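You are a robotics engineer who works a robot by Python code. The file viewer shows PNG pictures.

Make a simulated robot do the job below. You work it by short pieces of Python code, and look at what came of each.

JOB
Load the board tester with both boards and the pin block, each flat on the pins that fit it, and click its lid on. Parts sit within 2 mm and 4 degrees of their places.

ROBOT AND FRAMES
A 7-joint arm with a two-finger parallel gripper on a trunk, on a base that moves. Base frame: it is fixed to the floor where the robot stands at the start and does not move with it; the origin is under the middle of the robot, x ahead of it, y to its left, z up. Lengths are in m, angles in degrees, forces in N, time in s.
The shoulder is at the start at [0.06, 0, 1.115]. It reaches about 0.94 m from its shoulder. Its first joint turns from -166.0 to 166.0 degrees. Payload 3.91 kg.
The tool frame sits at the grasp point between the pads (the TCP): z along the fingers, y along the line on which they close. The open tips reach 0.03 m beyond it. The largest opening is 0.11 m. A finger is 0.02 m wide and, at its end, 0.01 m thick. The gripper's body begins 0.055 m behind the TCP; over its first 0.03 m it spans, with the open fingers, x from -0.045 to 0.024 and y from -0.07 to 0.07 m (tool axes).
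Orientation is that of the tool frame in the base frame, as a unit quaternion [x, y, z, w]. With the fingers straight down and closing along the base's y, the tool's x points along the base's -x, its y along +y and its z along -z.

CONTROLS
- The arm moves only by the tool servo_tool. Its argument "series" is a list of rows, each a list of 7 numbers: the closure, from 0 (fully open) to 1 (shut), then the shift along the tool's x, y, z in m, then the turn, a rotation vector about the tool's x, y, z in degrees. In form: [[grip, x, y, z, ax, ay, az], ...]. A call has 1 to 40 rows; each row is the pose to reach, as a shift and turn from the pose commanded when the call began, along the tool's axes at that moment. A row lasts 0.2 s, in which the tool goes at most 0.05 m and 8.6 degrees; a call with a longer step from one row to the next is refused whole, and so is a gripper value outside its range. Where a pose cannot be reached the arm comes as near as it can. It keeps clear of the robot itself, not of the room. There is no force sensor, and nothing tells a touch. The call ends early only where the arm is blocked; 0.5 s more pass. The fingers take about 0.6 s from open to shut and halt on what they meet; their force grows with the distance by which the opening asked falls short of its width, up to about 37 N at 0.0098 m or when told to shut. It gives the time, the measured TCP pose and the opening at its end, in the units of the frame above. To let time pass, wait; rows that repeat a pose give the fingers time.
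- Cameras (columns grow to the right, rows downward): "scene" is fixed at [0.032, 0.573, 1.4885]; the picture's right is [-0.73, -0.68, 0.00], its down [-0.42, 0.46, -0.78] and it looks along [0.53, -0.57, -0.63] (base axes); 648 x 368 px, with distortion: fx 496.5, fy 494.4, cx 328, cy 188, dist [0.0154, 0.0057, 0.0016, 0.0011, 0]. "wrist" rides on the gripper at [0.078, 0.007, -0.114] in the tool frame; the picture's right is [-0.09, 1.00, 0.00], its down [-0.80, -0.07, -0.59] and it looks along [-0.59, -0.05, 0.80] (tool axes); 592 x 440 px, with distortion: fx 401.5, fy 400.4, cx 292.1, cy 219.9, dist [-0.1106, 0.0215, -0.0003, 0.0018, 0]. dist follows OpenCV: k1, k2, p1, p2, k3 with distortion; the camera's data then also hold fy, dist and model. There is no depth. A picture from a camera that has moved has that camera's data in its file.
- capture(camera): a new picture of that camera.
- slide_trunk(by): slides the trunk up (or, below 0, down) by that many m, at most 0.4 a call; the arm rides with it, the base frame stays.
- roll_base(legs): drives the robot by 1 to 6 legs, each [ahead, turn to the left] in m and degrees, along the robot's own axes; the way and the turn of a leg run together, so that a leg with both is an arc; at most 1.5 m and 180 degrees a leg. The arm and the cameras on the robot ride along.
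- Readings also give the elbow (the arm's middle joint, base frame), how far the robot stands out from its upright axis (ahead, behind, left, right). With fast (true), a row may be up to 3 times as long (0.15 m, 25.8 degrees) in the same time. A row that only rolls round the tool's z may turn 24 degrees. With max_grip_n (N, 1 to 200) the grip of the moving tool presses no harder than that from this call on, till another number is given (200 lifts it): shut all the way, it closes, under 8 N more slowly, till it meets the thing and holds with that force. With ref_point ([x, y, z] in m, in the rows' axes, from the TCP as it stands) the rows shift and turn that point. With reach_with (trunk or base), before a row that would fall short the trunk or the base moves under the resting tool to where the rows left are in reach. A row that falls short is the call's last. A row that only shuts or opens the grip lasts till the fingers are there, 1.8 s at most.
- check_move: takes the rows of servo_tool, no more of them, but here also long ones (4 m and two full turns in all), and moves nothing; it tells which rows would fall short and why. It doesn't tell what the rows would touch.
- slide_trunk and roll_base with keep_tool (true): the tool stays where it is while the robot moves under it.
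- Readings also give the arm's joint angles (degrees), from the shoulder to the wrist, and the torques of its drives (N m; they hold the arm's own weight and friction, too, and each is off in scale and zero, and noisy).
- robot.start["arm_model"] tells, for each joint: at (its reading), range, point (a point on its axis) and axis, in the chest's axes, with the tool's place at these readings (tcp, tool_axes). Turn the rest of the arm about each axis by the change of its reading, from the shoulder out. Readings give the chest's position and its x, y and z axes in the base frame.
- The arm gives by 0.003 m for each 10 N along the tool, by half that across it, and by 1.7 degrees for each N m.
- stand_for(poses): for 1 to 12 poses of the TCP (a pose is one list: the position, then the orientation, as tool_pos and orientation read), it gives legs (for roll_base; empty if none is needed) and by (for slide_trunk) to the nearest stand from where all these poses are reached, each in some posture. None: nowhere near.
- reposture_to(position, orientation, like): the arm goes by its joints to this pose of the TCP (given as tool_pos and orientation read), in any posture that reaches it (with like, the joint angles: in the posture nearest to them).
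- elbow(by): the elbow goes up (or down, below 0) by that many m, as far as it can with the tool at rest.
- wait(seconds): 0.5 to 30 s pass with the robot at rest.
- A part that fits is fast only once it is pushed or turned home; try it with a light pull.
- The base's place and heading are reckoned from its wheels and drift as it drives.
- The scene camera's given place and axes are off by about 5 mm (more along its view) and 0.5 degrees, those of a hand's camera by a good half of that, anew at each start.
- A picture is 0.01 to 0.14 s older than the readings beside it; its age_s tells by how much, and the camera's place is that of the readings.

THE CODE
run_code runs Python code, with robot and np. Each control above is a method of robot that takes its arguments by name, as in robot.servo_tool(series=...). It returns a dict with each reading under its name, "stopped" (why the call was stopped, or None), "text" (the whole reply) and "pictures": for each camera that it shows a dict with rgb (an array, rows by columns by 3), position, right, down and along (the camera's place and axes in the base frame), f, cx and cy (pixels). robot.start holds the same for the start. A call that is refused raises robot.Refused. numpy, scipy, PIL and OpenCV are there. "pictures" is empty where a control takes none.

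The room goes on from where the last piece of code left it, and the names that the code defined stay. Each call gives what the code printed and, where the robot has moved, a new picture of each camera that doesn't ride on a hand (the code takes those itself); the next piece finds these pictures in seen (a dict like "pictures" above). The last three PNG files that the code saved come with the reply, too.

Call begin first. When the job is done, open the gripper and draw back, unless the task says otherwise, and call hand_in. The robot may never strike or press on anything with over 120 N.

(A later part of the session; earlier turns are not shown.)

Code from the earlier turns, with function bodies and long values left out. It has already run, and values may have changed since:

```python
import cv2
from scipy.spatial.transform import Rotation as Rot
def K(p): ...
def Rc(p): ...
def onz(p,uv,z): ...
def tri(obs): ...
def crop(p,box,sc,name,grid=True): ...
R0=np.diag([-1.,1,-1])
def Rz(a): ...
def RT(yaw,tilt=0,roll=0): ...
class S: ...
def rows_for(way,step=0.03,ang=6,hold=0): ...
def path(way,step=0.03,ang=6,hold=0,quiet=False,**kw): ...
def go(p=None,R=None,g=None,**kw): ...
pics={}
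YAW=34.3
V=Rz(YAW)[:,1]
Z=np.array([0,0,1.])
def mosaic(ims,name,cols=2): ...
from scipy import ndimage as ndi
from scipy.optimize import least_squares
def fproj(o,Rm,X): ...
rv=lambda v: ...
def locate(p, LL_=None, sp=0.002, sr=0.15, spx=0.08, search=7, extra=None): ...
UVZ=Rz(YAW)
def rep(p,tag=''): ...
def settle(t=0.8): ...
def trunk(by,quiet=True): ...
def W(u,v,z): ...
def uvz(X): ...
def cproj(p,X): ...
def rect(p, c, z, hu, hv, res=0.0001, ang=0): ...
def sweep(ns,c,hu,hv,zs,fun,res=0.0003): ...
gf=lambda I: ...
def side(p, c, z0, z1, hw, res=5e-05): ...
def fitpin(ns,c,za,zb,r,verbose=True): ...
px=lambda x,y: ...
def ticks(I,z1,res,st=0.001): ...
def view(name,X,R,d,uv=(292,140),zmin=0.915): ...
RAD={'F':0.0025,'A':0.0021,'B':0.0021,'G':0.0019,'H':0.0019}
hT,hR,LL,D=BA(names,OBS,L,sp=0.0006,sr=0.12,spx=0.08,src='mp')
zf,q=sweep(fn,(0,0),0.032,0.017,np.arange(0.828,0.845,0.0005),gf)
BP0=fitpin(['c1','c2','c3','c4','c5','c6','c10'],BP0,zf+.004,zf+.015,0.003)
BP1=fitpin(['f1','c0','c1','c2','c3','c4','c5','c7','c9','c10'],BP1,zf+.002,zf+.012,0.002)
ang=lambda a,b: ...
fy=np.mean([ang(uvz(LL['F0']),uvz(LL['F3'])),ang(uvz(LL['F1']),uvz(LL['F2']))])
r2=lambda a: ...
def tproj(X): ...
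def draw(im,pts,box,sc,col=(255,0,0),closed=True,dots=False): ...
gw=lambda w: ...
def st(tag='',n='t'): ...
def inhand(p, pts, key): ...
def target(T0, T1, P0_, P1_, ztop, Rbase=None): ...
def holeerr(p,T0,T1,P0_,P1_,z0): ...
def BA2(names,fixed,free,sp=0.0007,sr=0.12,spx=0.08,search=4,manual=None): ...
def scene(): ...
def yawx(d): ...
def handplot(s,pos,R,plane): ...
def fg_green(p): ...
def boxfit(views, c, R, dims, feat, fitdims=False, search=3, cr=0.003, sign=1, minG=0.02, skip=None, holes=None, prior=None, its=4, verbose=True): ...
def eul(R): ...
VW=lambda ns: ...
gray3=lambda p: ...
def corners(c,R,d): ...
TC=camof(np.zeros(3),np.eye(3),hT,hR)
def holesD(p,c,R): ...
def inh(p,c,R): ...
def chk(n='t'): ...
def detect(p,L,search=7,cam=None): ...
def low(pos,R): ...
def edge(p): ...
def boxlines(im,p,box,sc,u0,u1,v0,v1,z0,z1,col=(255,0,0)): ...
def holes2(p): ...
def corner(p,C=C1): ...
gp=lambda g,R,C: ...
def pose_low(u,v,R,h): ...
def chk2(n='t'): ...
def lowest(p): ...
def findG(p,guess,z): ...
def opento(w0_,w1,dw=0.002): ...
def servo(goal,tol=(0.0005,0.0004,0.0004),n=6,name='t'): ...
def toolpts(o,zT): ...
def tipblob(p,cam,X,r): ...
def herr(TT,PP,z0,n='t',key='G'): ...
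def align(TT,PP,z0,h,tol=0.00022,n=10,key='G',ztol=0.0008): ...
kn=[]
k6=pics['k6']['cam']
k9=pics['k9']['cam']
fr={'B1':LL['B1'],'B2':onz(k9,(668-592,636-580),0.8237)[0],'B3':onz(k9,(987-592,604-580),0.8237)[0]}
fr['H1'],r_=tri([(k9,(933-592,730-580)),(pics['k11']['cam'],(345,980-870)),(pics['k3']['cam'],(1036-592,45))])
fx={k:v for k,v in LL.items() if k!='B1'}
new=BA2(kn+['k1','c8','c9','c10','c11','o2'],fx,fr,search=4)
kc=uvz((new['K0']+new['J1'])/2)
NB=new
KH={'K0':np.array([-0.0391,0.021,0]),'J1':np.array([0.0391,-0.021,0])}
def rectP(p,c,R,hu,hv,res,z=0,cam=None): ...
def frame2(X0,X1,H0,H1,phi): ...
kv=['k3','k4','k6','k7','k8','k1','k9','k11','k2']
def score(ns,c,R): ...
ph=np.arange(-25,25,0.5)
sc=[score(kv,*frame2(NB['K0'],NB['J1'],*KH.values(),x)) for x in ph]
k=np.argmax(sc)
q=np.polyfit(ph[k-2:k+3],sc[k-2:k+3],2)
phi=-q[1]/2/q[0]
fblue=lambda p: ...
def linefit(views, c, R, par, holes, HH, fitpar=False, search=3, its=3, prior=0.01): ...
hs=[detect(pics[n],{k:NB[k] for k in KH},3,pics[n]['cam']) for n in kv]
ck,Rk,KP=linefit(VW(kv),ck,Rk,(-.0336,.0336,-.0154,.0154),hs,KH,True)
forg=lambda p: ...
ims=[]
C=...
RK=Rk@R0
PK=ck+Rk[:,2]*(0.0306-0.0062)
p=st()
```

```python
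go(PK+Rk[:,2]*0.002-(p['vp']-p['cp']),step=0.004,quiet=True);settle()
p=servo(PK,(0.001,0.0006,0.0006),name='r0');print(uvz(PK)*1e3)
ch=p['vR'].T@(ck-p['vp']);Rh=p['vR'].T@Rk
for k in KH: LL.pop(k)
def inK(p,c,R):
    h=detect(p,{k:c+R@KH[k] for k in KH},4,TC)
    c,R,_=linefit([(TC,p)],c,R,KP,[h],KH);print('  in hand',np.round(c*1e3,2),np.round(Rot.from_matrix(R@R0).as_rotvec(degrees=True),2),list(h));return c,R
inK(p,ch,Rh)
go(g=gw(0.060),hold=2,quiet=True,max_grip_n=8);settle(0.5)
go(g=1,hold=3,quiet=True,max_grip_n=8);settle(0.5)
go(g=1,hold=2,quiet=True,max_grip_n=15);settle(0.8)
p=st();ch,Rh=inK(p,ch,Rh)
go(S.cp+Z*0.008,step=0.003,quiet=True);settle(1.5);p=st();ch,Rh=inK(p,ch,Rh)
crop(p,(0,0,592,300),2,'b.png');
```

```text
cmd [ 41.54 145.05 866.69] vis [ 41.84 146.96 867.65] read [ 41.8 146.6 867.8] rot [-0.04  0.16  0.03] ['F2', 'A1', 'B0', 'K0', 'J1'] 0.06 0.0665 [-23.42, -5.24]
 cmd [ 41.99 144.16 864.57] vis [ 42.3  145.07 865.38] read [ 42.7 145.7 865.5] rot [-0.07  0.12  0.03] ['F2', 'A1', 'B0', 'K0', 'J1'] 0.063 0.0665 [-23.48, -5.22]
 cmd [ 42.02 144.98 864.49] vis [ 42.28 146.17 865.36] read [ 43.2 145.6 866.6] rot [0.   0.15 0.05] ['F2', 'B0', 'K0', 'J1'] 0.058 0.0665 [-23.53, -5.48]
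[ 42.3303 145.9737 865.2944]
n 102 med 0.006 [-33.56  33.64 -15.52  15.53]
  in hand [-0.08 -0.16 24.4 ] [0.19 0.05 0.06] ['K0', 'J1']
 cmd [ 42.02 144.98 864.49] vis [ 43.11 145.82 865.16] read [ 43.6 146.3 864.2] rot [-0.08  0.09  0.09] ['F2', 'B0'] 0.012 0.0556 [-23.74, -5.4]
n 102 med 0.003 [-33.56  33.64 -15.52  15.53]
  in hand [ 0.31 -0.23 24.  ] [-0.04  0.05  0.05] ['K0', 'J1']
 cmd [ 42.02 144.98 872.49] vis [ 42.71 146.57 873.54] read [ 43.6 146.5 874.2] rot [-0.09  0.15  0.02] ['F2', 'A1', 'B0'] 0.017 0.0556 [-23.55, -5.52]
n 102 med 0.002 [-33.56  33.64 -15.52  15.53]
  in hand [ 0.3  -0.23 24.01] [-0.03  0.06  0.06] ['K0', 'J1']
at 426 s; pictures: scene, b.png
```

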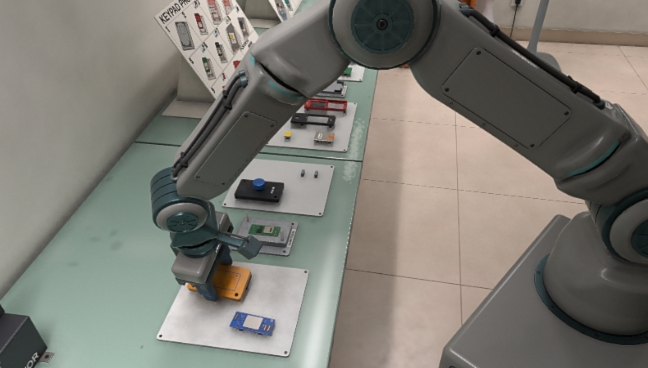

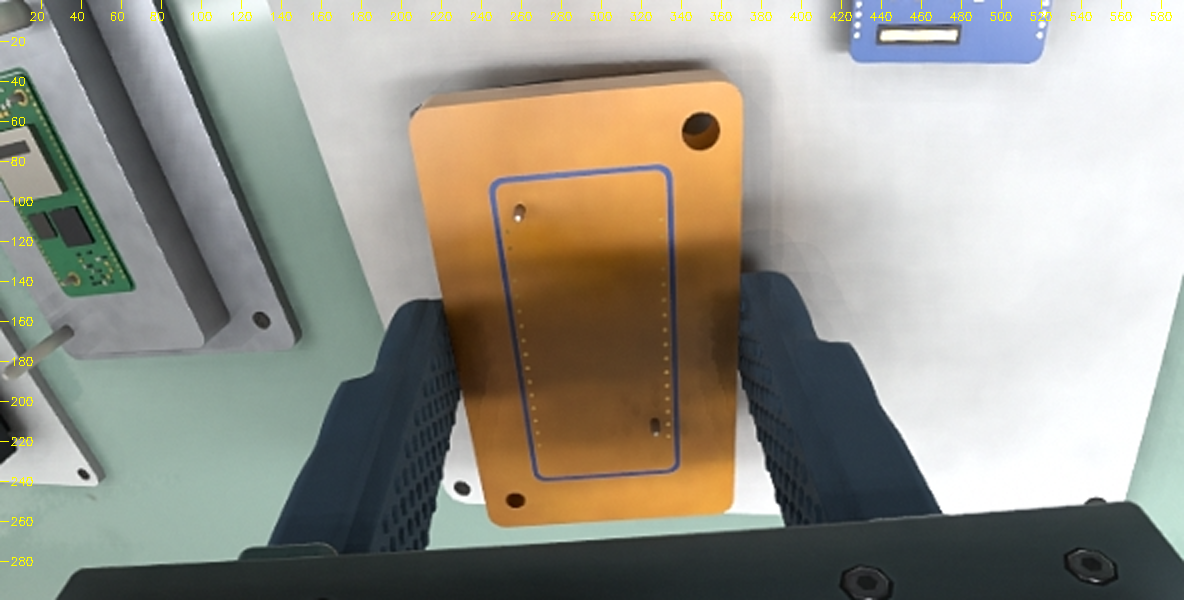

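```python
KT={k:ch+Rh@KH[k] for k in KH}
pt,Rt,a=target(KT['K0'],KT['J1'],BP0,BP1,zf+0.010);print(uvz(pt),a)
zc=0.904
path([(S.cp+Z*0.01,S.cR,1),(W(0.04,0.135,zc),Rt,1),(np.r_[pt[:2],zc],Rt,1)],step=0.008,ang=3,quiet=True);settle()
p,e=herr(KT,(BP0,BP1),zf+0.010,key='K');inK(p,ch,Rh)
crop(p,(0,0,592,300),2,'b.png');
```

```text
[0.0003 0.0002 0.8696] -0.4095138976715269
err [-0.02  2.4  35.81] [-0.02  2.33 35.72] ['F0', 'F1'] slip {'J1': array([-0.01, -0.04])} tq [-22.14, -5.42] 0.0556
n 100 med 0.003 [-33.56  33.64 -15.52  15.53]
  in hand [ 0.32 -0.24 24.01] [-0.18  0.01  0.04] ['J1']
at 432 s; pictures: scene, b.png
```

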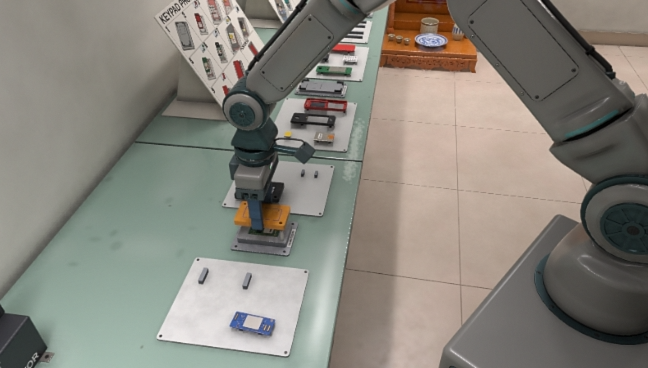

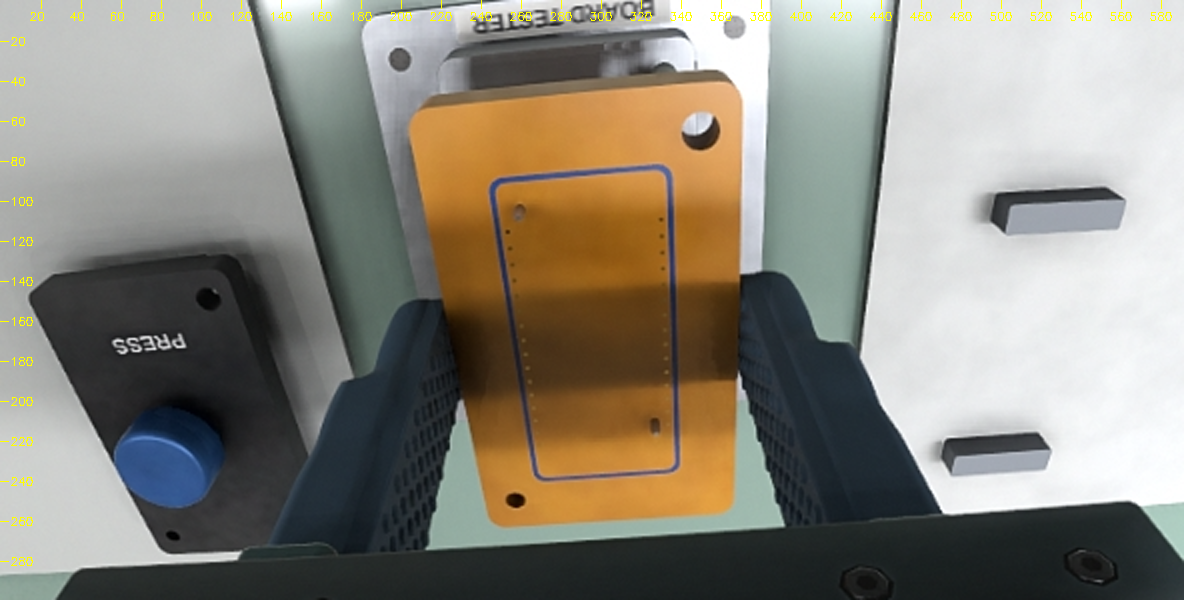

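```python
p,e=align(KT,(BP0,BP1),zf+0.010,0.0265,tol=0.00035,n=12,key='K',ztol=0.001)
def descend(TT,PP,z0,key,steps,tq0=None):
    tq0=tq0 or S.r['joint torques'][1]
    for s_ in steps:
        trunk(-s_);settle(0.6);p,e=herr(TT,PP,z0,key=key)
        if S.r['joint torques'][1]-tq0>2.0: print('resistance');break
    return p,e
if np.hypot(e[:,0],e[:,1]).max()<0.0006:
    p,e=descend(KT,(BP0,BP1),zf+0.010,'K',[0.003,0.003,0.003,0.004])
inK(p,ch,Rh);crop(p,(150,0,450,290),3,'b.png');
```

```text
err [-0.02  2.41 35.82] [-0.02  2.33 35.73] ['F0', 'F1'] slip {'J1': array([-0.03, -0.03])} tq [-22.14, -5.42] 0.0556
err [ 0.14 -0.77 28.01] [ 0.14 -0.83 27.91] ['F0', 'F1'] slip {'J1': array([ 0.01, -0.03])} tq [-22.42, -5.47] 0.0556
err [ 0.13  0.25 26.82] [ 0.13  0.18 26.72] ['F0', 'F1'] slip {'J1': array([-0.  , -0.03])} tq [-22.5, -5.53] 0.0556
err [ 0.23  0.35 23.58] [ 0.24  0.28 23.47] ['F0', 'F1'] slip {'J1': array([-0.01, -0.04])} tq [-22.49, -5.54] 0.0556
err [-0.07  0.17 20.24] [-0.04  0.15 20.16] ['F0', 'F1'] slip {'K0': array([-0.25,  0.04]), 'J1': array([ 0.  , -0.08])} tq [-22.52, -5.33] 0.0556
err [ 0.14  0.19 17.56] [ 0.15  0.14 17.48] ['F0', 'F1'] slip {'J1': array([ 0.01, -0.03])} tq [-22.36, -5.35] 0.0556
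err [ 0.13  0.15 13.69] [ 0.2   0.2  13.69] ['F0', 'F1', 'F3'] slip {} tq [-22.37, -5.38] 0.0556
n 98 med 0.002 [-33.56  33.64 -15.52  15.53]
  in hand [ 0.31 -0.24 24.02] [-0.33  0.05  0.02] []
at 441 s; pictures: scene, b.png
```

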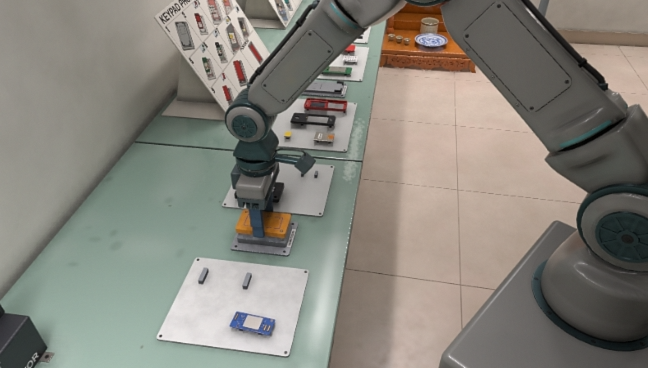

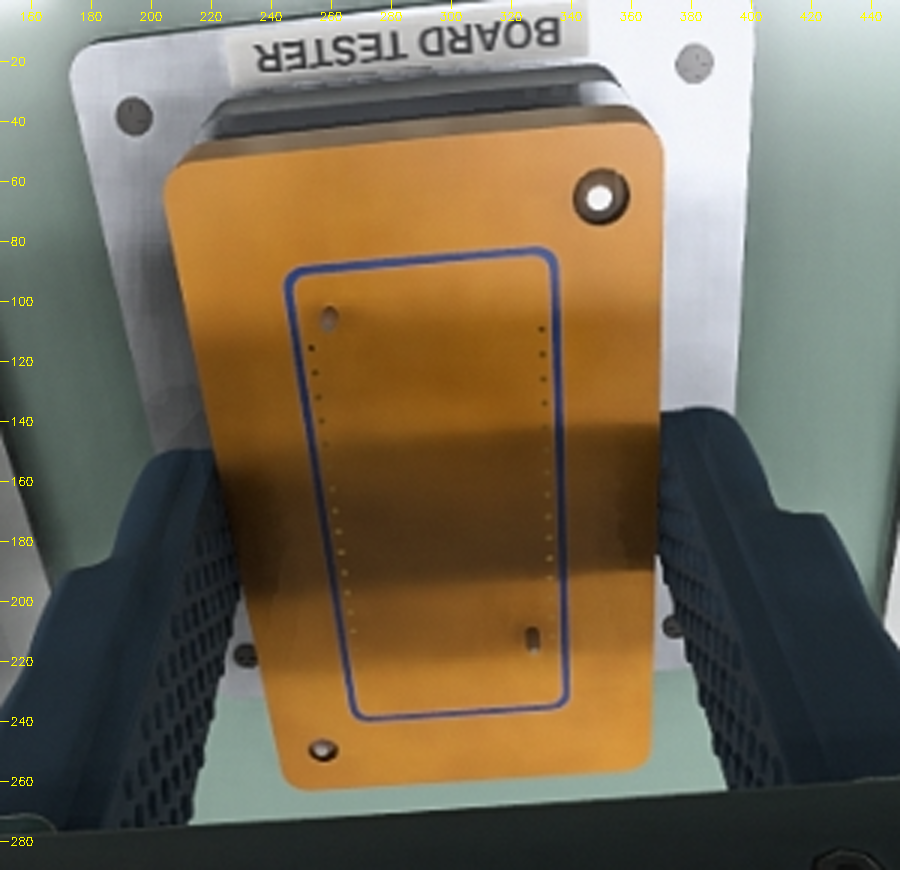

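```python
p,e=descend(KT,(BP0,BP1),zf+0.010,'K',[0.004,0.003,0.002,0.002,0.002,0.002])
inK(p,ch,Rh);crop(p,(150,0,450,290),3,'b.png');
```

```text
err [-0.12  0.27  9.56] [-0.14  0.16  9.87] ['F0', 'F1', 'F3'] slip {} tq [-22.54, -5.5] 0.0556
err [0.02 0.3  6.51] [-0.    0.17  6.78] ['F0', 'F1', 'F3'] slip {} tq [-22.2, -5.5] 0.0556
err [0.11 0.32 4.24] [0.08 0.2  4.57] ['F0', 'F1', 'F3'] slip {} tq [-22.14, -5.47] 0.0556
err [-0.07  0.31  2.33] [-0.11  0.17  2.53] ['F0', 'F1', 'F3'] slip {} tq [-22.23, -5.44] 0.0556
err [0.07 0.28 0.36] [0.06 0.18 0.53] ['F0', 'F1', 'F3'] slip {} tq [-22.79, -5.6] 0.0556
err [0.1  0.31 0.39] [0.06 0.16 0.06] ['F0', 'F1', 'F3'] slip {} tq [-20.31, -5.19] 0.0556
resistance
n 98 med 0.004 [-33.56  33.64 -15.52  15.53]
  in hand [ 0.31 -0.24 24.02] [-0.25  0.01  0.02] []
at 449 s; pictures: scene, b.png
```

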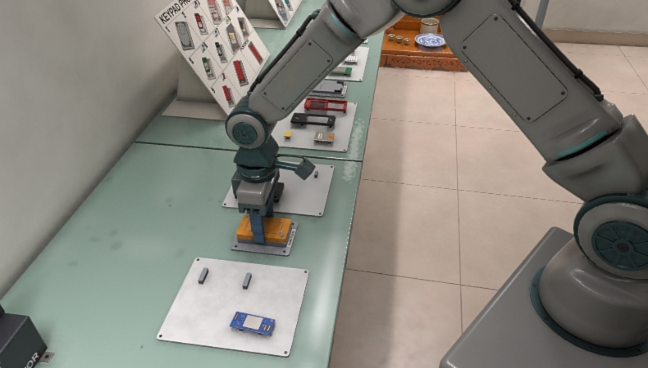

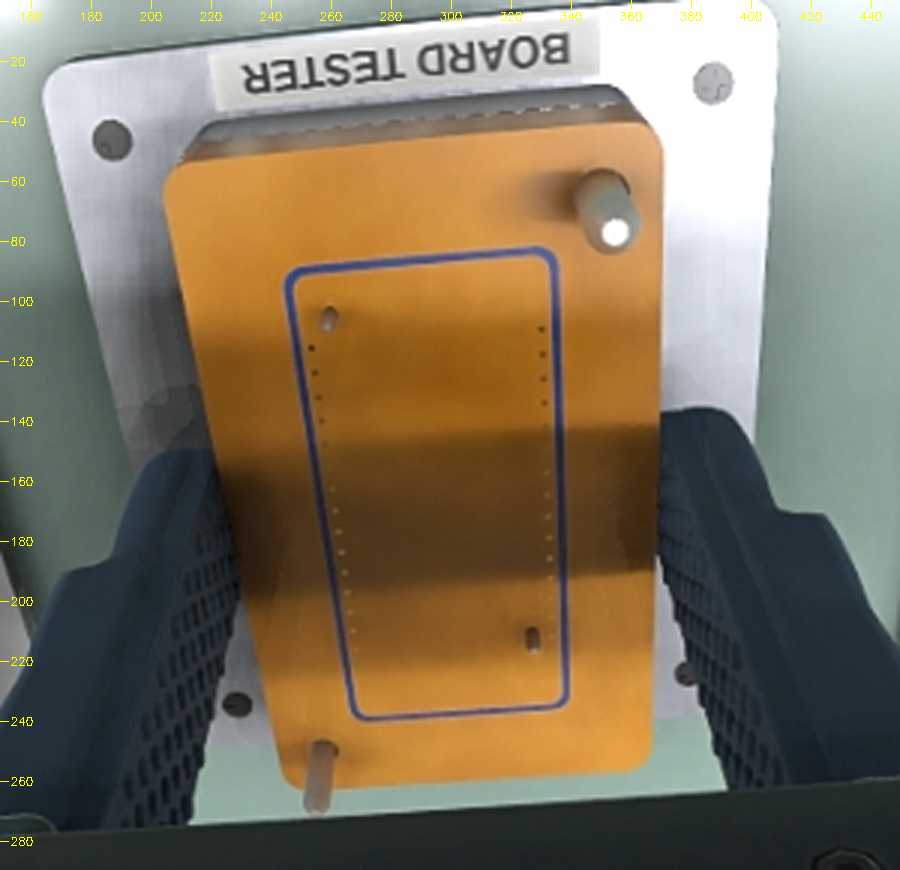

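```python
trunk(0.001);opento(0.054,0.068)
go(S.cp+Z*0.05,step=0.008,quiet=True);go(g=0,hold=2,quiet=True)
sn=[]
for i,(dy,t,d,uv) in enumerate([(0,0,0.22,(292,130)),(0,-28,0.22,(292,130)),(45,-20,0.22,(292,130)),(80,-10,0.22,(292,130)),(-45,-20,0.22,(292,130)),(-80,-10,0.22,(292,130))]):
    p=view('s%d'%i,W(0,0,zf+0.01),RT(YAW+dy,t),d,uv,zmin=0.922);rep(locate(p));sn.append('s%d'%i)
cK,RKf,_=linefit(VW(sn),W(0,0,zf+0.01),Rz(YAW+fy),KP,[{}]*len(sn),KH);print(uvz(cK)*1e3,eul(RKf))
zk=cK[2]
def fitpin(ns,c,za,zb,r,verbose=True):
    c=np.array(c,float)
    for it in range(3):
        A=[];b=[];ws=[]
        for n in ns:
            I,ls,nn=side(pics[n],c,za,zb,r+0.0012,0.00003);g=I[...,0].astype(float).mean(0);dg=np.gradient(ndi.gaussian_filter1d(g,5))
            l=ls[np.where(ls<0,dg,9).argmin()];rr=ls[np.where(ls>0,dg,-9).argmax()]
            A.append(nn[:2]);b.append((l+rr)/2);ws.append(rr-l)
        A=np.array(A);b=np.array(b)
        d=least_squares(lambda d:(A@d-b)/0.00005,np.zeros(2),x_scale=1e-4,loss='soft_l1').x;c+=d
    if verbose:print(np.round(c*1e3,2),'res',np.round((A@d-b)*1e3,2),'w',np.round(np.array(ws)*1e3,2))
    return c
QP0=fitpin(sn,r2(fy)@[-0.028,-0.011],zk+.0003,zk+.002,0.001)
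QP1=fitpin(sn,r2(fy)@[0.020,0.011],zk+.0003,zk+.002,0.001)
print(np.linalg.norm(QP0-QP1),r2(-eul(RKf)[0])@(QP0-uvz(cK)[:2]),r2(-eul(RKf)[0])@(QP1-uvz(cK)[:2]))
mosaic([ticks(side(pics[n],c,zk-.002,zk+.009,0.003,0.00003)[0],zk+.009,0.00003) for c in [QP0,QP1] for n in sn],'a.png',6)
mosaic([crop(pics[n],(190,30,400,220),2.7,None,False) for n in sn],'b.png',3)
```

```text
vis-cmd uvz [0.21 1.55 2.03] read-cmd [0.73 1.16 2.61] rot [-0.14 -0.03  0.02] ['F0', 'F1', 'F2', 'F3', 'A1', 'B0'] 0.028
 vis-cmd uvz [-0.7  2.1  1. ] read-cmd [-0.65  2.93  0.85] rot [ 0.08 -0.03 -0.02] ['F0', 'F1', 'F2', 'F3', 'A1', 'B0'] 0.041
 vis-cmd uvz [-0.41  0.81  2.41] read-cmd [-1.04  1.41  3.22] rot [0.01 0.03 0.03] ['F1', 'F3', 'A1', 'B0', 'H0'] 0.05
 vis-cmd uvz [-0.01  0.6   1.51] read-cmd [-1.02  1.33  0.29] rot [ 0.31  0.18 -0.01] ['F0', 'F3', 'B0'] 0.071
 vis-cmd uvz [0.16 2.26 2.07] read-cmd [0.35 3.   1.62] rot [-0.22 -0.2  -0.07] ['F0', 'F2', 'A1'] 0.015
 vis-cmd uvz [-0.03  2.35  1.82] read-cmd [-0.26  1.39  2.99] rot [-0.15 -0.03  0.16] ['F1', 'F2', 'A1'] 0.018
n 538 med 0.098 [-33.56  33.64 -15.52  15.53]
[  0.0629   0.2414 845.6065] [-0.51  0.1   0.12]
[-28.07 -10.5 ] res [-0.03 -0.03  0.13  0.05  0.09  0.08] w [1.86 1.8  1.83 2.07 1.95 1.98]
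[20.21 11.08] res [-0.05 -0.05  0.05  0.04  0.04  0.04] w [1.86 1.86 2.07 1.98 1.98 2.04]
0.0528815021480054 [-0.028 -0.011] [0.0201 0.011 ]
at 471 s; pictures: scene, a.png, b.png
```

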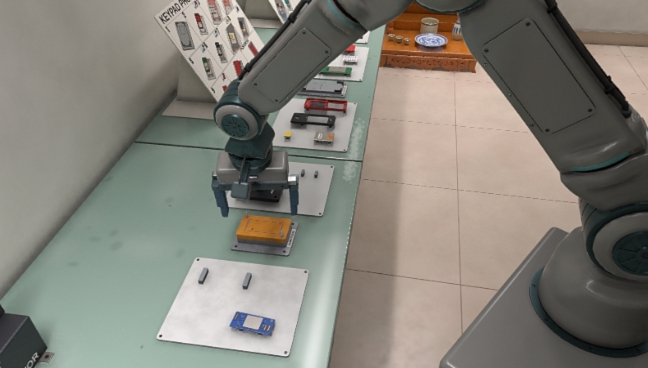

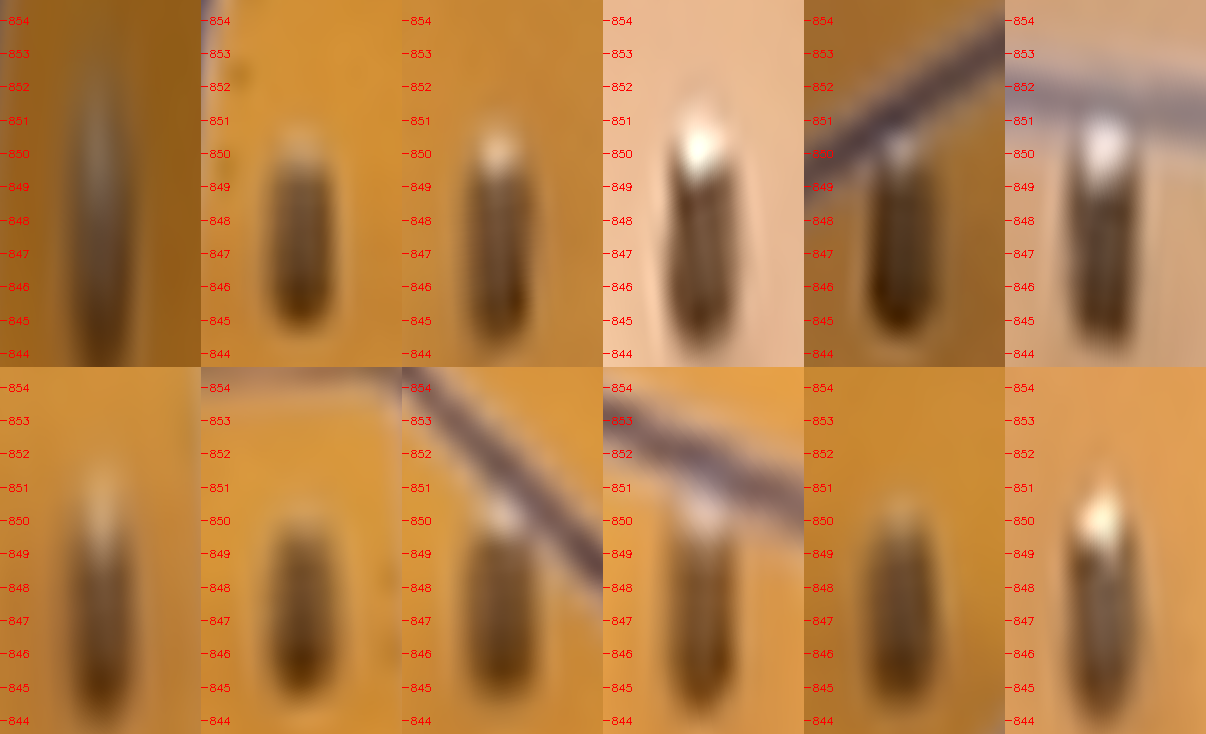

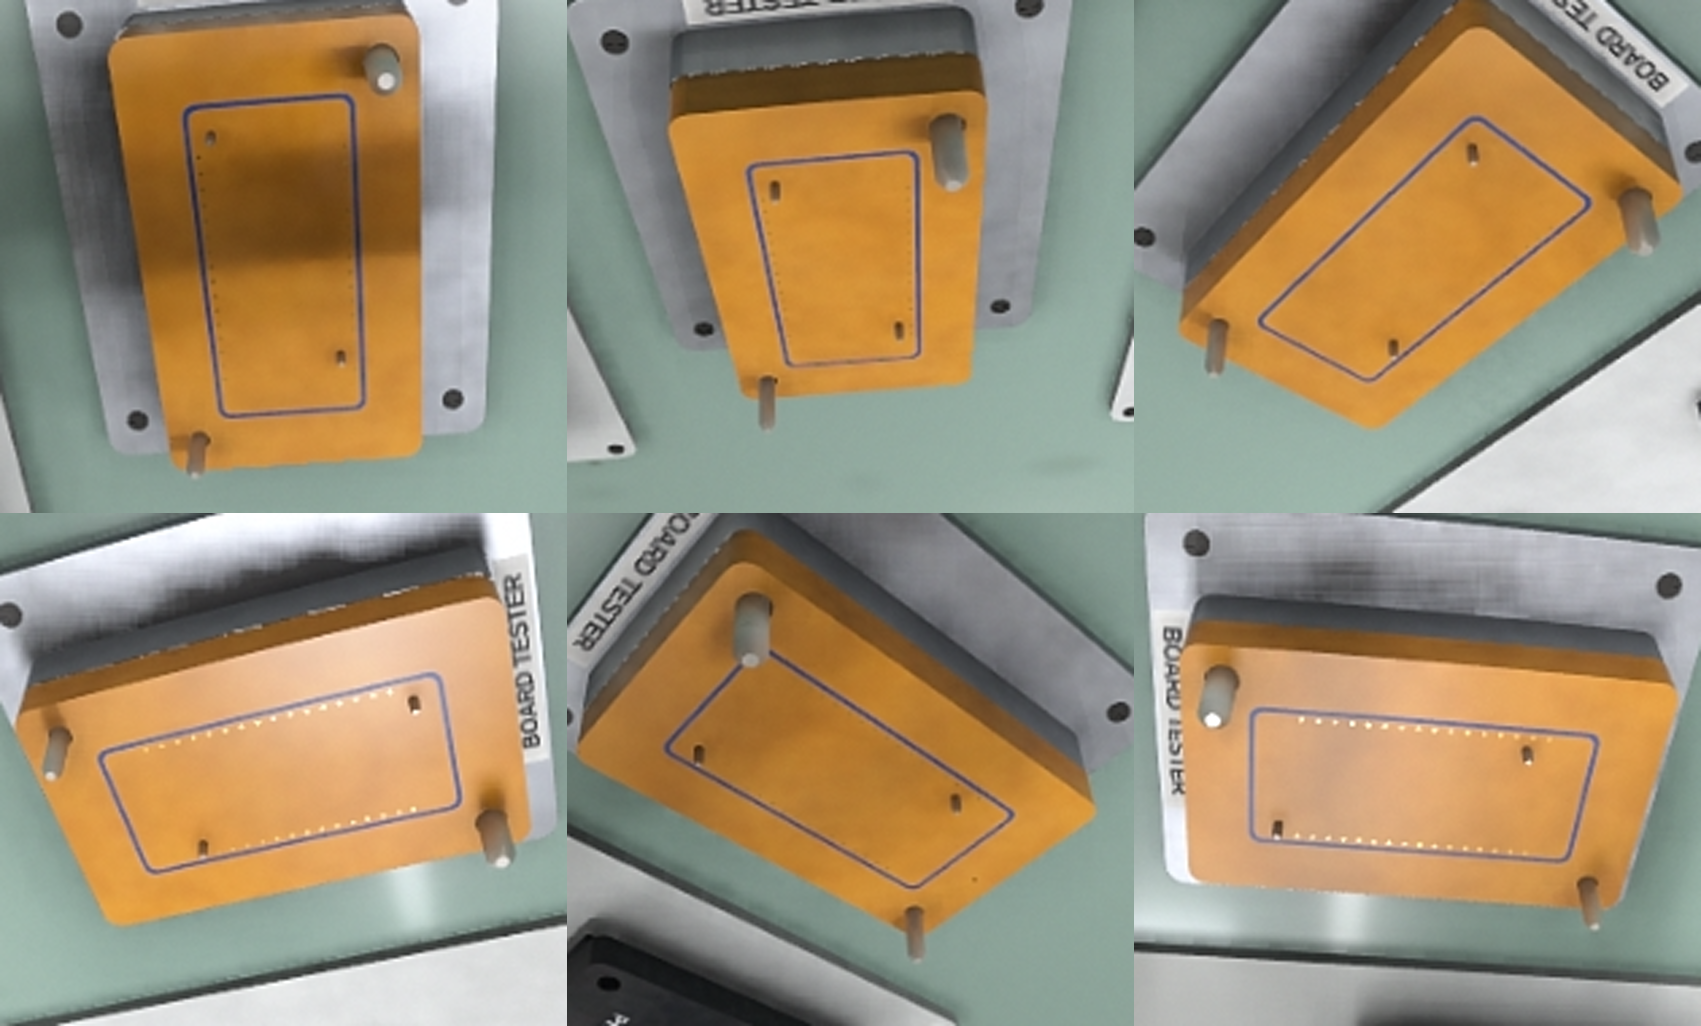

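```python
HH={'H0':np.array([-0.02803,-0.011,0]),'H1':np.array([0.02005,0.011,0])}
yb=ang(uvz(NB['H0']),uvz(NB['H1']))-ang(*HH.values());Rb=Rz(YAW+yb);cb=(NB['H0']+NB['H1'])/2-Rb@(HH['H0']+HH['H1'])/2;print(yb,uvz(cb)*1e3)
fb=lambda p:(p['rgb'][...,2].astype(float)-p['rgb'][...,0])/(p['rgb'][...,2].astype(float)+p['rgb'][...,0]+20)
c,R,BD=boxfit(VW(['k2','k9','k10','k11']),cb,Rb,(0.066,0.030,0.001),fb,True);print(uvz(c)*1e3,eul(R))
RBl=RT(YAW+yb);PB=cb+Z*(0.0306-0.0029)
go(S.cp+Z*0.01,quiet=True)
path([(W(0,0.1,0.94),RT(YAW-20),gw(0.06)),(PB+Z*0.035,RBl,gw(0.040))],ang=7,quiet=True);settle();p=st(n='u0')
mosaic([rectP(pics[n],cb,Rb,0.04,0.022,0.00015) for n in ['k2','k9','k10','k11','u0']],'a.png',5)
go(PB+Z*0.005-(p['vp']-p['cp'])*[1,1,0],step=0.008,quiet=True);settle()
p=servo(PB,(0.001,0.0005,0.0004),name='u1');print(uvz(PB)*1e3)
crop(p,(0,0,592,300),2,'b.png');
```

```text
-6.103991075360149 [-31.5631 206.8968 833.7544]
n 294 med 0.102 dims [66.25 26.91  1.  ]
[-32.1064 206.976  834.1731] [-5.97  0.24 -0.31]
 cmd [-31.56 206.9  896.45] vis [-32.3  208.77 898.41] read [-31.  208.8 897.9] rot [-0.09 -0.1   0.12] ['F2', 'H0', 'H1'] 0.02 0.0425 [-20.21, -4.9]
 cmd [-30.83 205.02 866.45] vis [-31.82 207.06 869.49] read [-31.5 206.2 869.1] rot [-0.    0.01  0.06] ['H0', 'H1'] 0.006 0.0408 [-19.96, -4.64]
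 cmd [-30.59 204.87 859.22] vis [-31.67 207.47 860.8 ] read [-31.6 206.7 860.1] rot [-0.    0.01  0.06] ['H0', 'H1'] 0.005 0.0408 [-20.23, -4.57]
 cmd [-30.5  204.36 859.81] vis [-31.66 207.46 860.78] read [-31.6 206.7 860. ] rot [-0.    0.01  0.06] ['H0', 'H1'] 0.005 0.0408 [-20.35, -4.55]
 cmd [-30.41 203.85 860.42] vis [-31.42 206.59 861.72] read [-31.  207.1 862.1] rot [-0.01  0.01  0.05] ['H0', 'H1'] 0.004 0.0408 [-19.96, -4.45]
[-31.5631 206.8968 861.4544]
at 482 s; pictures: scene, a.png, b.png
```

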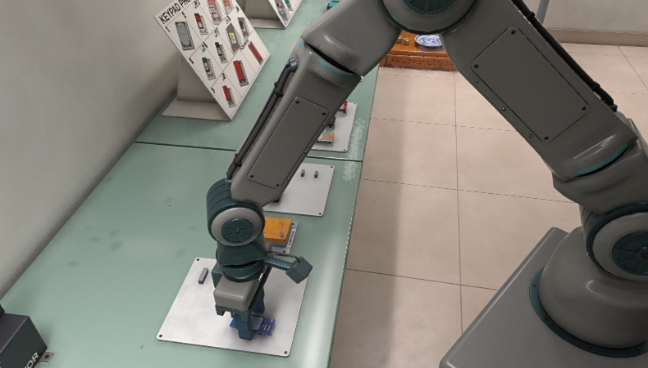

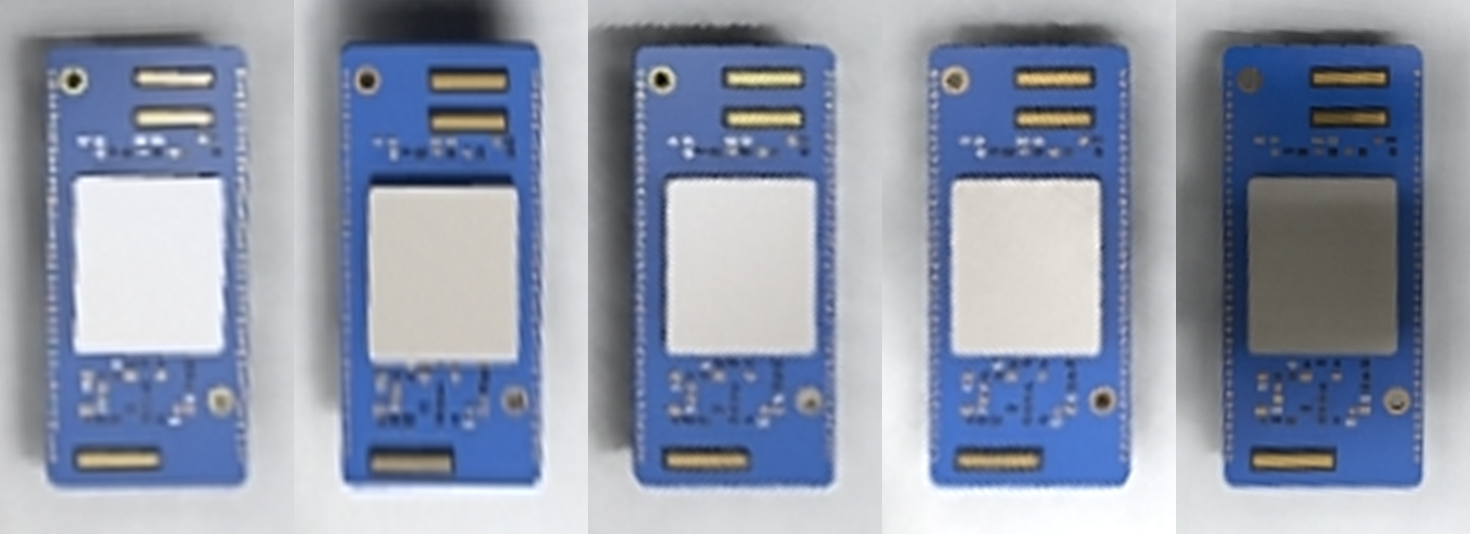

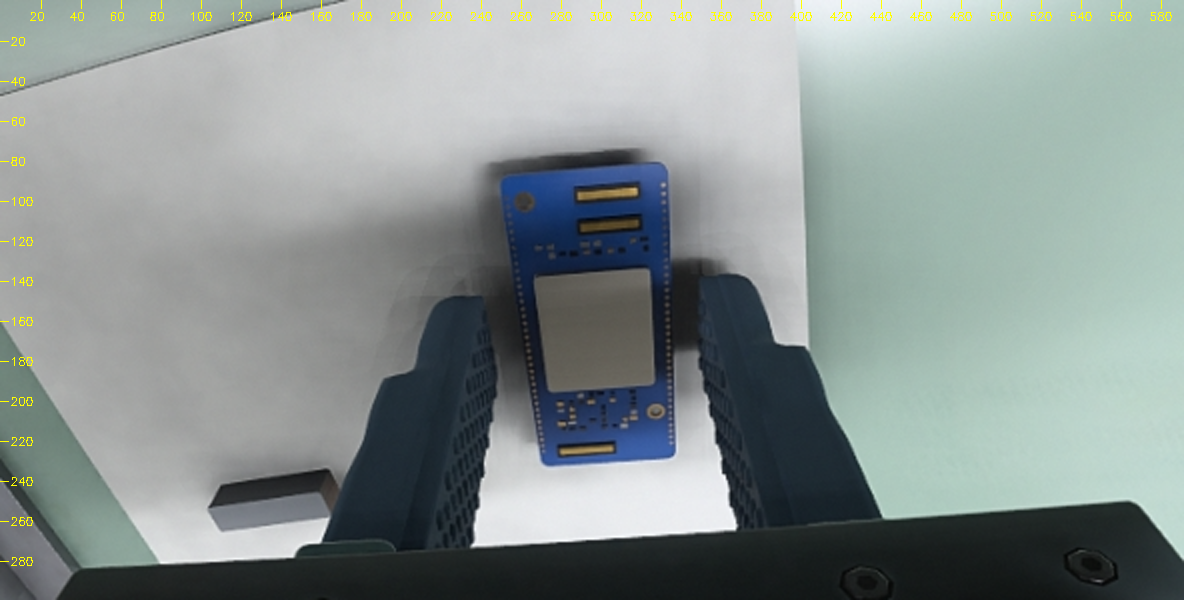

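```python
p=pics['u1'];zT={k:(p['vR'].T@(LL[k]-p['vp'])) for k in HH};print(zT)
for k in HH: LL.pop(k)
go(g=gw(0.034),hold=2,quiet=True,max_grip_n=6);settle(0.5)
go(g=1,hold=3,quiet=True,max_grip_n=6);settle(1.0)
p=st();print(inhand(p,zT,'H'))
go(S.cp+Z*0.005,step=0.002,quiet=True);settle(1);p=st();print(inhand(p,zT,'H'))
settle(3);p=st(n='u2');o=inhand(p,zT,'H');print(o)
HT=toolpts(o,zT);print(HT,np.linalg.norm(HT['H0']-HT['H1']))
crop(p,(200,70,400,260),5,'a.png');
```

```text
{'H0': array([ 0.0282, -0.0107,  0.0279]), 'H1': array([-0.0199,  0.0113,  0.028 ])}
 cmd [-30.41 203.85 860.42] vis [-31.05 207.49 862.1 ] read [-31.1 207.5 862.1] rot [0. 0. 0.] [] 0 0.0293 [-20.04, -4.69]
{'H0': array([260.5479, 102.5742]), 'H1': array([326.3388, 206.602 ])}
 cmd [-30.41 203.85 865.42] vis [-30.19 205.56 866.1 ] read [-30.2 205.6 866.1] rot [0. 0. 0.] [] 0 0.0293 [-20.0, -4.82]
{'H0': array([260.5623, 102.565 ]), 'H1': array([326.3435, 206.6115])}
 cmd [-30.41 203.85 865.42] vis [-30.19 205.56 866.2 ] read [-30.2 205.6 866.2] rot [0. 0. 0.] [] 0 0.0293 [-20.06, -4.51]
{'H0': array([260.5489, 102.5585]), 'H1': array([326.351 , 206.6106])}
{'H0': array([ 0.0276, -0.0112,  0.0279]), 'H1': array([-0.0206,  0.0108,  0.028 ])} 0.05296212100875263
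at 491 s; pictures: scene, a.png
```

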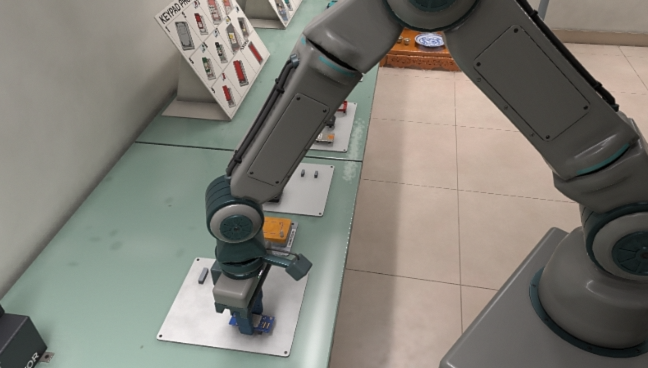

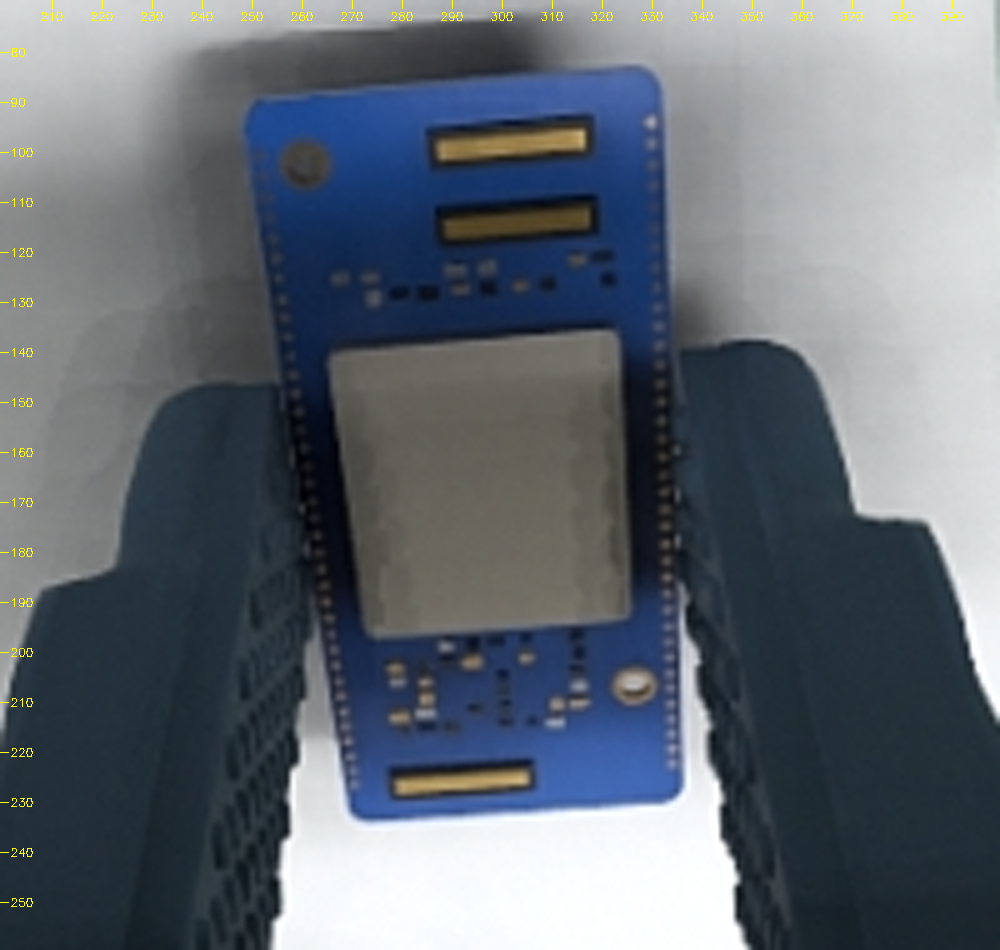

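```python
pt,Rt,a=target(HT['H0'],HT['H1'],QP0,QP1,zk+0.001);print(uvz(pt),a)
path([(np.r_[S.cp[:2],0.872],S.cR,1),(W(-0.01,0.085,0.875),Rt,1)],step=0.006,quiet=True);settle(0.5);p=st();print(inhand(p,HT,'H'));assert p['w']>0.028
path([(W(0,0.06,0.895),Rt,1),(np.r_[pt[:2],0.895]-V*0.002,Rt,1)],step=0.006,quiet=True);settle()
p,e=herr(HT,(QP0,QP1),zk+0.001,key='H');assert p['w']>0.028
go(S.cp-UVZ@(e.mean(0)-[0,0,0.010]),step=0.004,quiet=True);settle()
p,e=align(HT,(QP0,QP1),zk+0.001,0.0065,tol=0.00022,n=20,key='H')
crop(p,(150,0,450,290),3.5,'a.png');
```

```text
[-0.0004  0.0005  0.8746] -0.49945042317117583
 cmd [-10.  85. 875.] vis [-10.9   87.69 876.56] read [-10.9  87.8 876.9] rot [-0.02 -0.    0.11] ['F0', 'F1'] 0.006 0.0293 [-21.13, -5.01]
{'H0': array([260.5527, 102.4411]), 'H1': array([326.3748, 206.6366])}
err [ 0.32 -0.2  23.19] [ 0.36 -0.08 23.08] ['F0', 'F1'] slip {'H0': array([-0.11, -0.02])} tq [-21.75, -5.62] 0.0293
err [-0.74 -0.04 10.35] [-0.71  0.08 10.24] ['F0', 'F1'] slip {'H0': array([ 0.03, -0.02])} tq [-22.01, -5.47] 0.0293
err [0.47 0.13 5.42] [0.51 0.25 5.32] ['F0', 'F1'] slip {'H0': array([ 0.04, -0.1 ]), 'H1': array([0.02, 0.02])} tq [-22.29, -5.41] 0.0293
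err [-0.01  0.28  6.65] [ 0.21 -0.02  6.56] ['F0', 'F1'] slip {'H0': array([ 0.02, -0.12]), 'H1': array([-0.01,  0.03])} tq [-22.05, -5.26] 0.0293
err [ 0.36 -0.9   7.43] [ 0.39 -0.76  7.33] ['F0', 'F1'] slip {'H0': array([-0.01, -0.03]), 'H1': array([0.02, 0.06])} tq [-22.02, -5.51] 0.0293
err [-0.47 -0.83  7.01] [-0.44 -0.71  6.9 ] ['F0', 'F1'] slip {'H0': array([ 0.07, -0.04]), 'H1': array([-0.02,  0.04])} tq [-22.12, -5.47] 0.0293
err [-0.56  0.2   6.05] [-0.52  0.32  5.94] ['F0', 'F1'] slip {'H0': array([ 0.08, -0.13]), 'H1': array([-0.01,  0.04])} tq [-21.98, -5.43] 0.0293
err [-0.56  0.2   6.04] [-0.53  0.32  5.93] ['F0', 'F1'] slip {'H0': array([ 0.06, -0.11]), 'H1': array([-0.01,  0.01])} tq [-22.0, -5.56] 0.0293
err [0.47 0.6  6.75] [0.67 0.34 6.66] ['F0', 'F1'] slip {'H0': array([ 0.03, -0.06]), 'H1': array([0.02, 0.03])} tq [-22.15, -5.39] 0.0293
err [ 0.79 -0.61  6.61] [ 0.83 -0.48  6.51] ['F0', 'F1'] slip {'H0': array([ 0.02, -0.05]), 'H1': array([0.02, 0.03])} tq [-21.87, -5.33] 0.0293
err [-0.06 -0.69  7.47] [-0.05 -0.53  7.37] ['F0', 'F1'] slip {'H0': array([ 0.03, -0.02]), 'H1': array([0.  , 0.02])} tq [-22.0, -5.58] 0.0293
err [-0.16  1.57  6.1 ] [0.05 1.29 6.01] ['F0', 'F1'] slip {'H0': array([-0.01, -0.1 ]), 'H1': array([-0.01,  0.03])} tq [-21.86, -5.47] 0.0293
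err [-0.65 -0.19  6.06] [-0.63 -0.04  5.96] ['F0', 'F1'] slip {'H0': array([ 0.12, -0.09]), 'H1': array([-0.02,  0.03])} tq [-21.85, -5.24] 0.0293
err [-0.64 -0.18  6.04] [-0.62 -0.04  5.93] ['F0', 'F1'] slip {'H0': array([ 0.13, -0.1 ]), 'H1': array([-0.  ,  0.03])} tq [-22.02, -5.55] 0.0293
err [-0.66 -0.18  6.05] [-0.63 -0.04  5.94] ['F0', 'F1'] slip {'H0': array([ 0.09, -0.12]), 'H1': array([-0.03,  0.03])} tq [-22.15, -5.5] 0.0293
err [ 0.5  -0.79  6.86] [ 0.72 -1.08  6.77] ['F0', 'F1'] slip {'H0': array([ 0.03, -0.02]), 'H1': array([0.03, 0.05])} tq [-22.07, -5.47] 0.0293
err [-0.42 -0.13  6.84] [-0.4   0.01  6.74] ['F0', 'F1'] slip {'H0': array([ 0.07, -0.1 ]), 'H1': array([-0.  ,  0.05])} tq [-21.86, -5.48] 0.0293
err [-0.44 -0.11  6.83] [-0.41  0.02  6.73] ['F0', 'F1'] slip {'H0': array([ 0.08, -0.1 ]), 'H1': array([0.01, 0.04])} tq [-21.91, -5.47] 0.0293
err [-0.44 -0.11  6.82] [-0.42  0.03  6.71] ['F0', 'F1'] slip {'H0': array([ 0.07, -0.11]), 'H1': array([0.  , 0.04])} tq [-22.04, -5.53] 0.0293
err [0.59 0.31 6.63] [0.8  0.04 6.55] ['F0', 'F1'] slip {'H0': array([ 0.06, -0.02]), 'H1': array([0.01, 0.03])} tq [-22.12, -5.59] 0.0293
err [-0.18 -0.04  6.54] [-0.17  0.13  6.44] ['F0', 'F1'] slip {'H0': array([ 0.03, -0.09]), 'H1': array([0.01, 0.03])} tq [-22.09, -5.3] 0.0293
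at 527 s; pictures: scene, a.png
```

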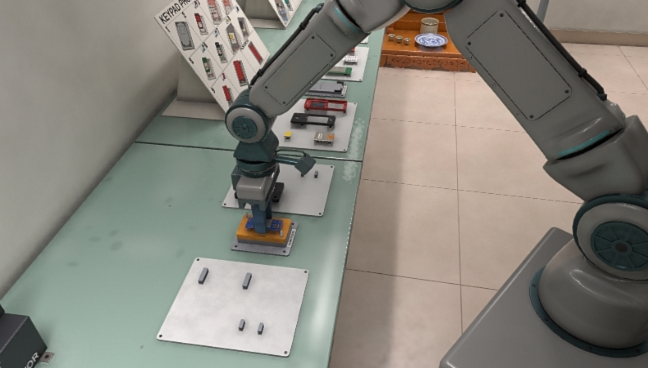

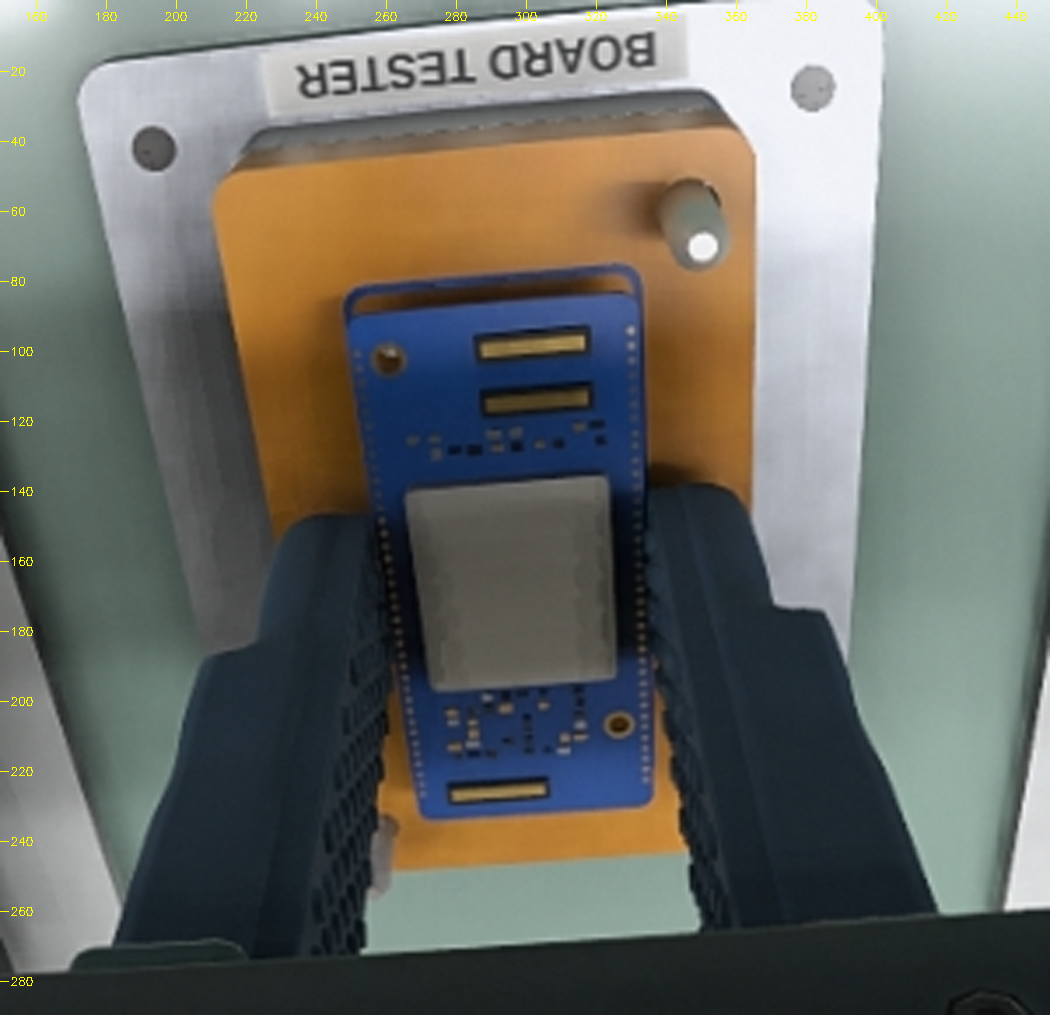

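```python
trunk(-0.0026);settle();p,e=herr(HT,(QP0,QP1),zk+0.001,key='H')
crop(p,(230,70,370,245),6,'a.png');
```

```text
err [ 0.09 -0.01  3.74] [0.11 0.15 3.64] ['F0', 'F1'] slip {'H0': array([ 0.1 , -0.11]), 'H1': array([-0.01, -0.01])} tq [-22.04, -5.44] 0.0293
at 529 s; pictures: scene, a.png
```

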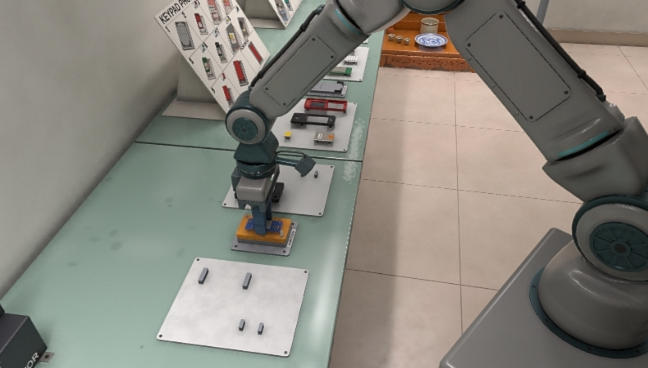

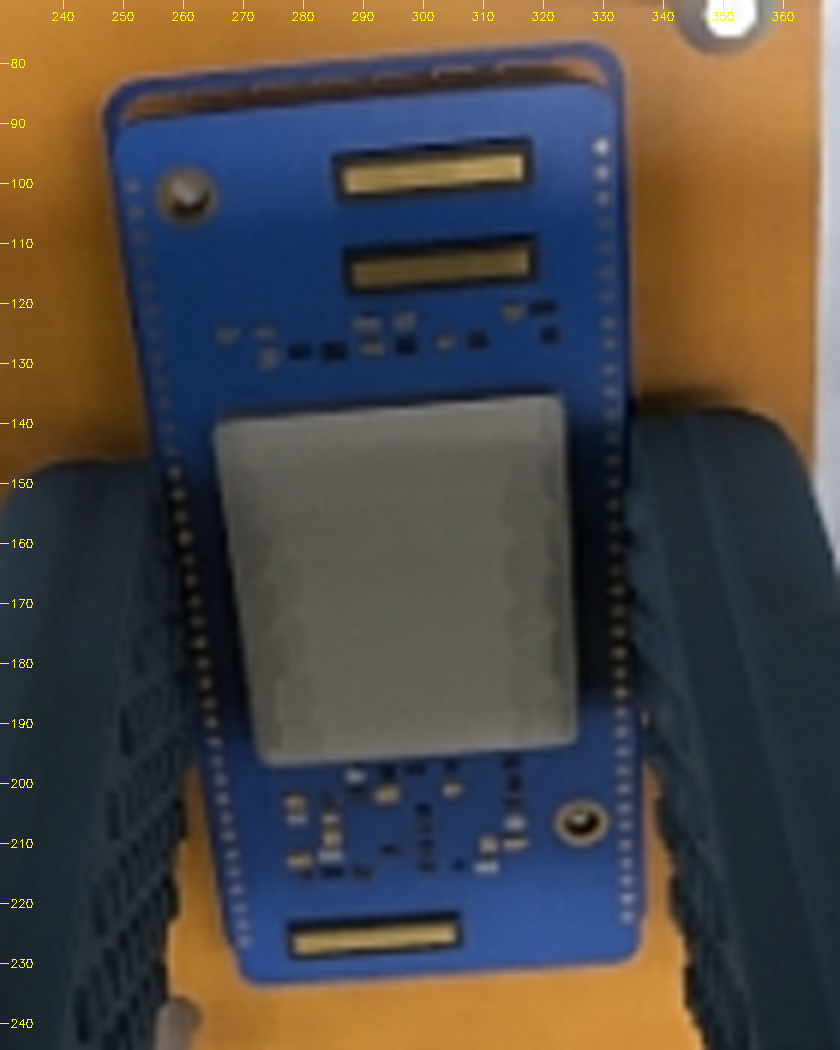

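```python
trunk(-0.002);settle();p,e=herr(HT,(QP0,QP1),zk+0.001,key='H')
a=crop(p,(220,65,380,250),5,None)
if e[:,2].max()<0.0023 and np.abs(e[:,:2]).max()<0.0006:
    opento(0.028,0.038);settle(1);p=st()
mosaic([a,crop(p,(220,65,380,250),5,None)],'a.png')
```

```text
err [0.24 0.08 1.51] [0.25 0.25 1.42] ['F0', 'F1'] slip {'H0': array([ 0.03, -0.09]), 'H1': array([ 0.  , -0.02])} tq [-22.26, -5.37] 0.0293
 cmd [  0.44  -0.7  874.34] vis [ -0.62   0.89 875.92] read [ -0.5   0.6 875.6] rot [-0.    0.    0.03] ['F0', 'F1'] 0.002 0.0382 [-22.0, -5.33]
at 534 s; pictures: scene, a.png
```

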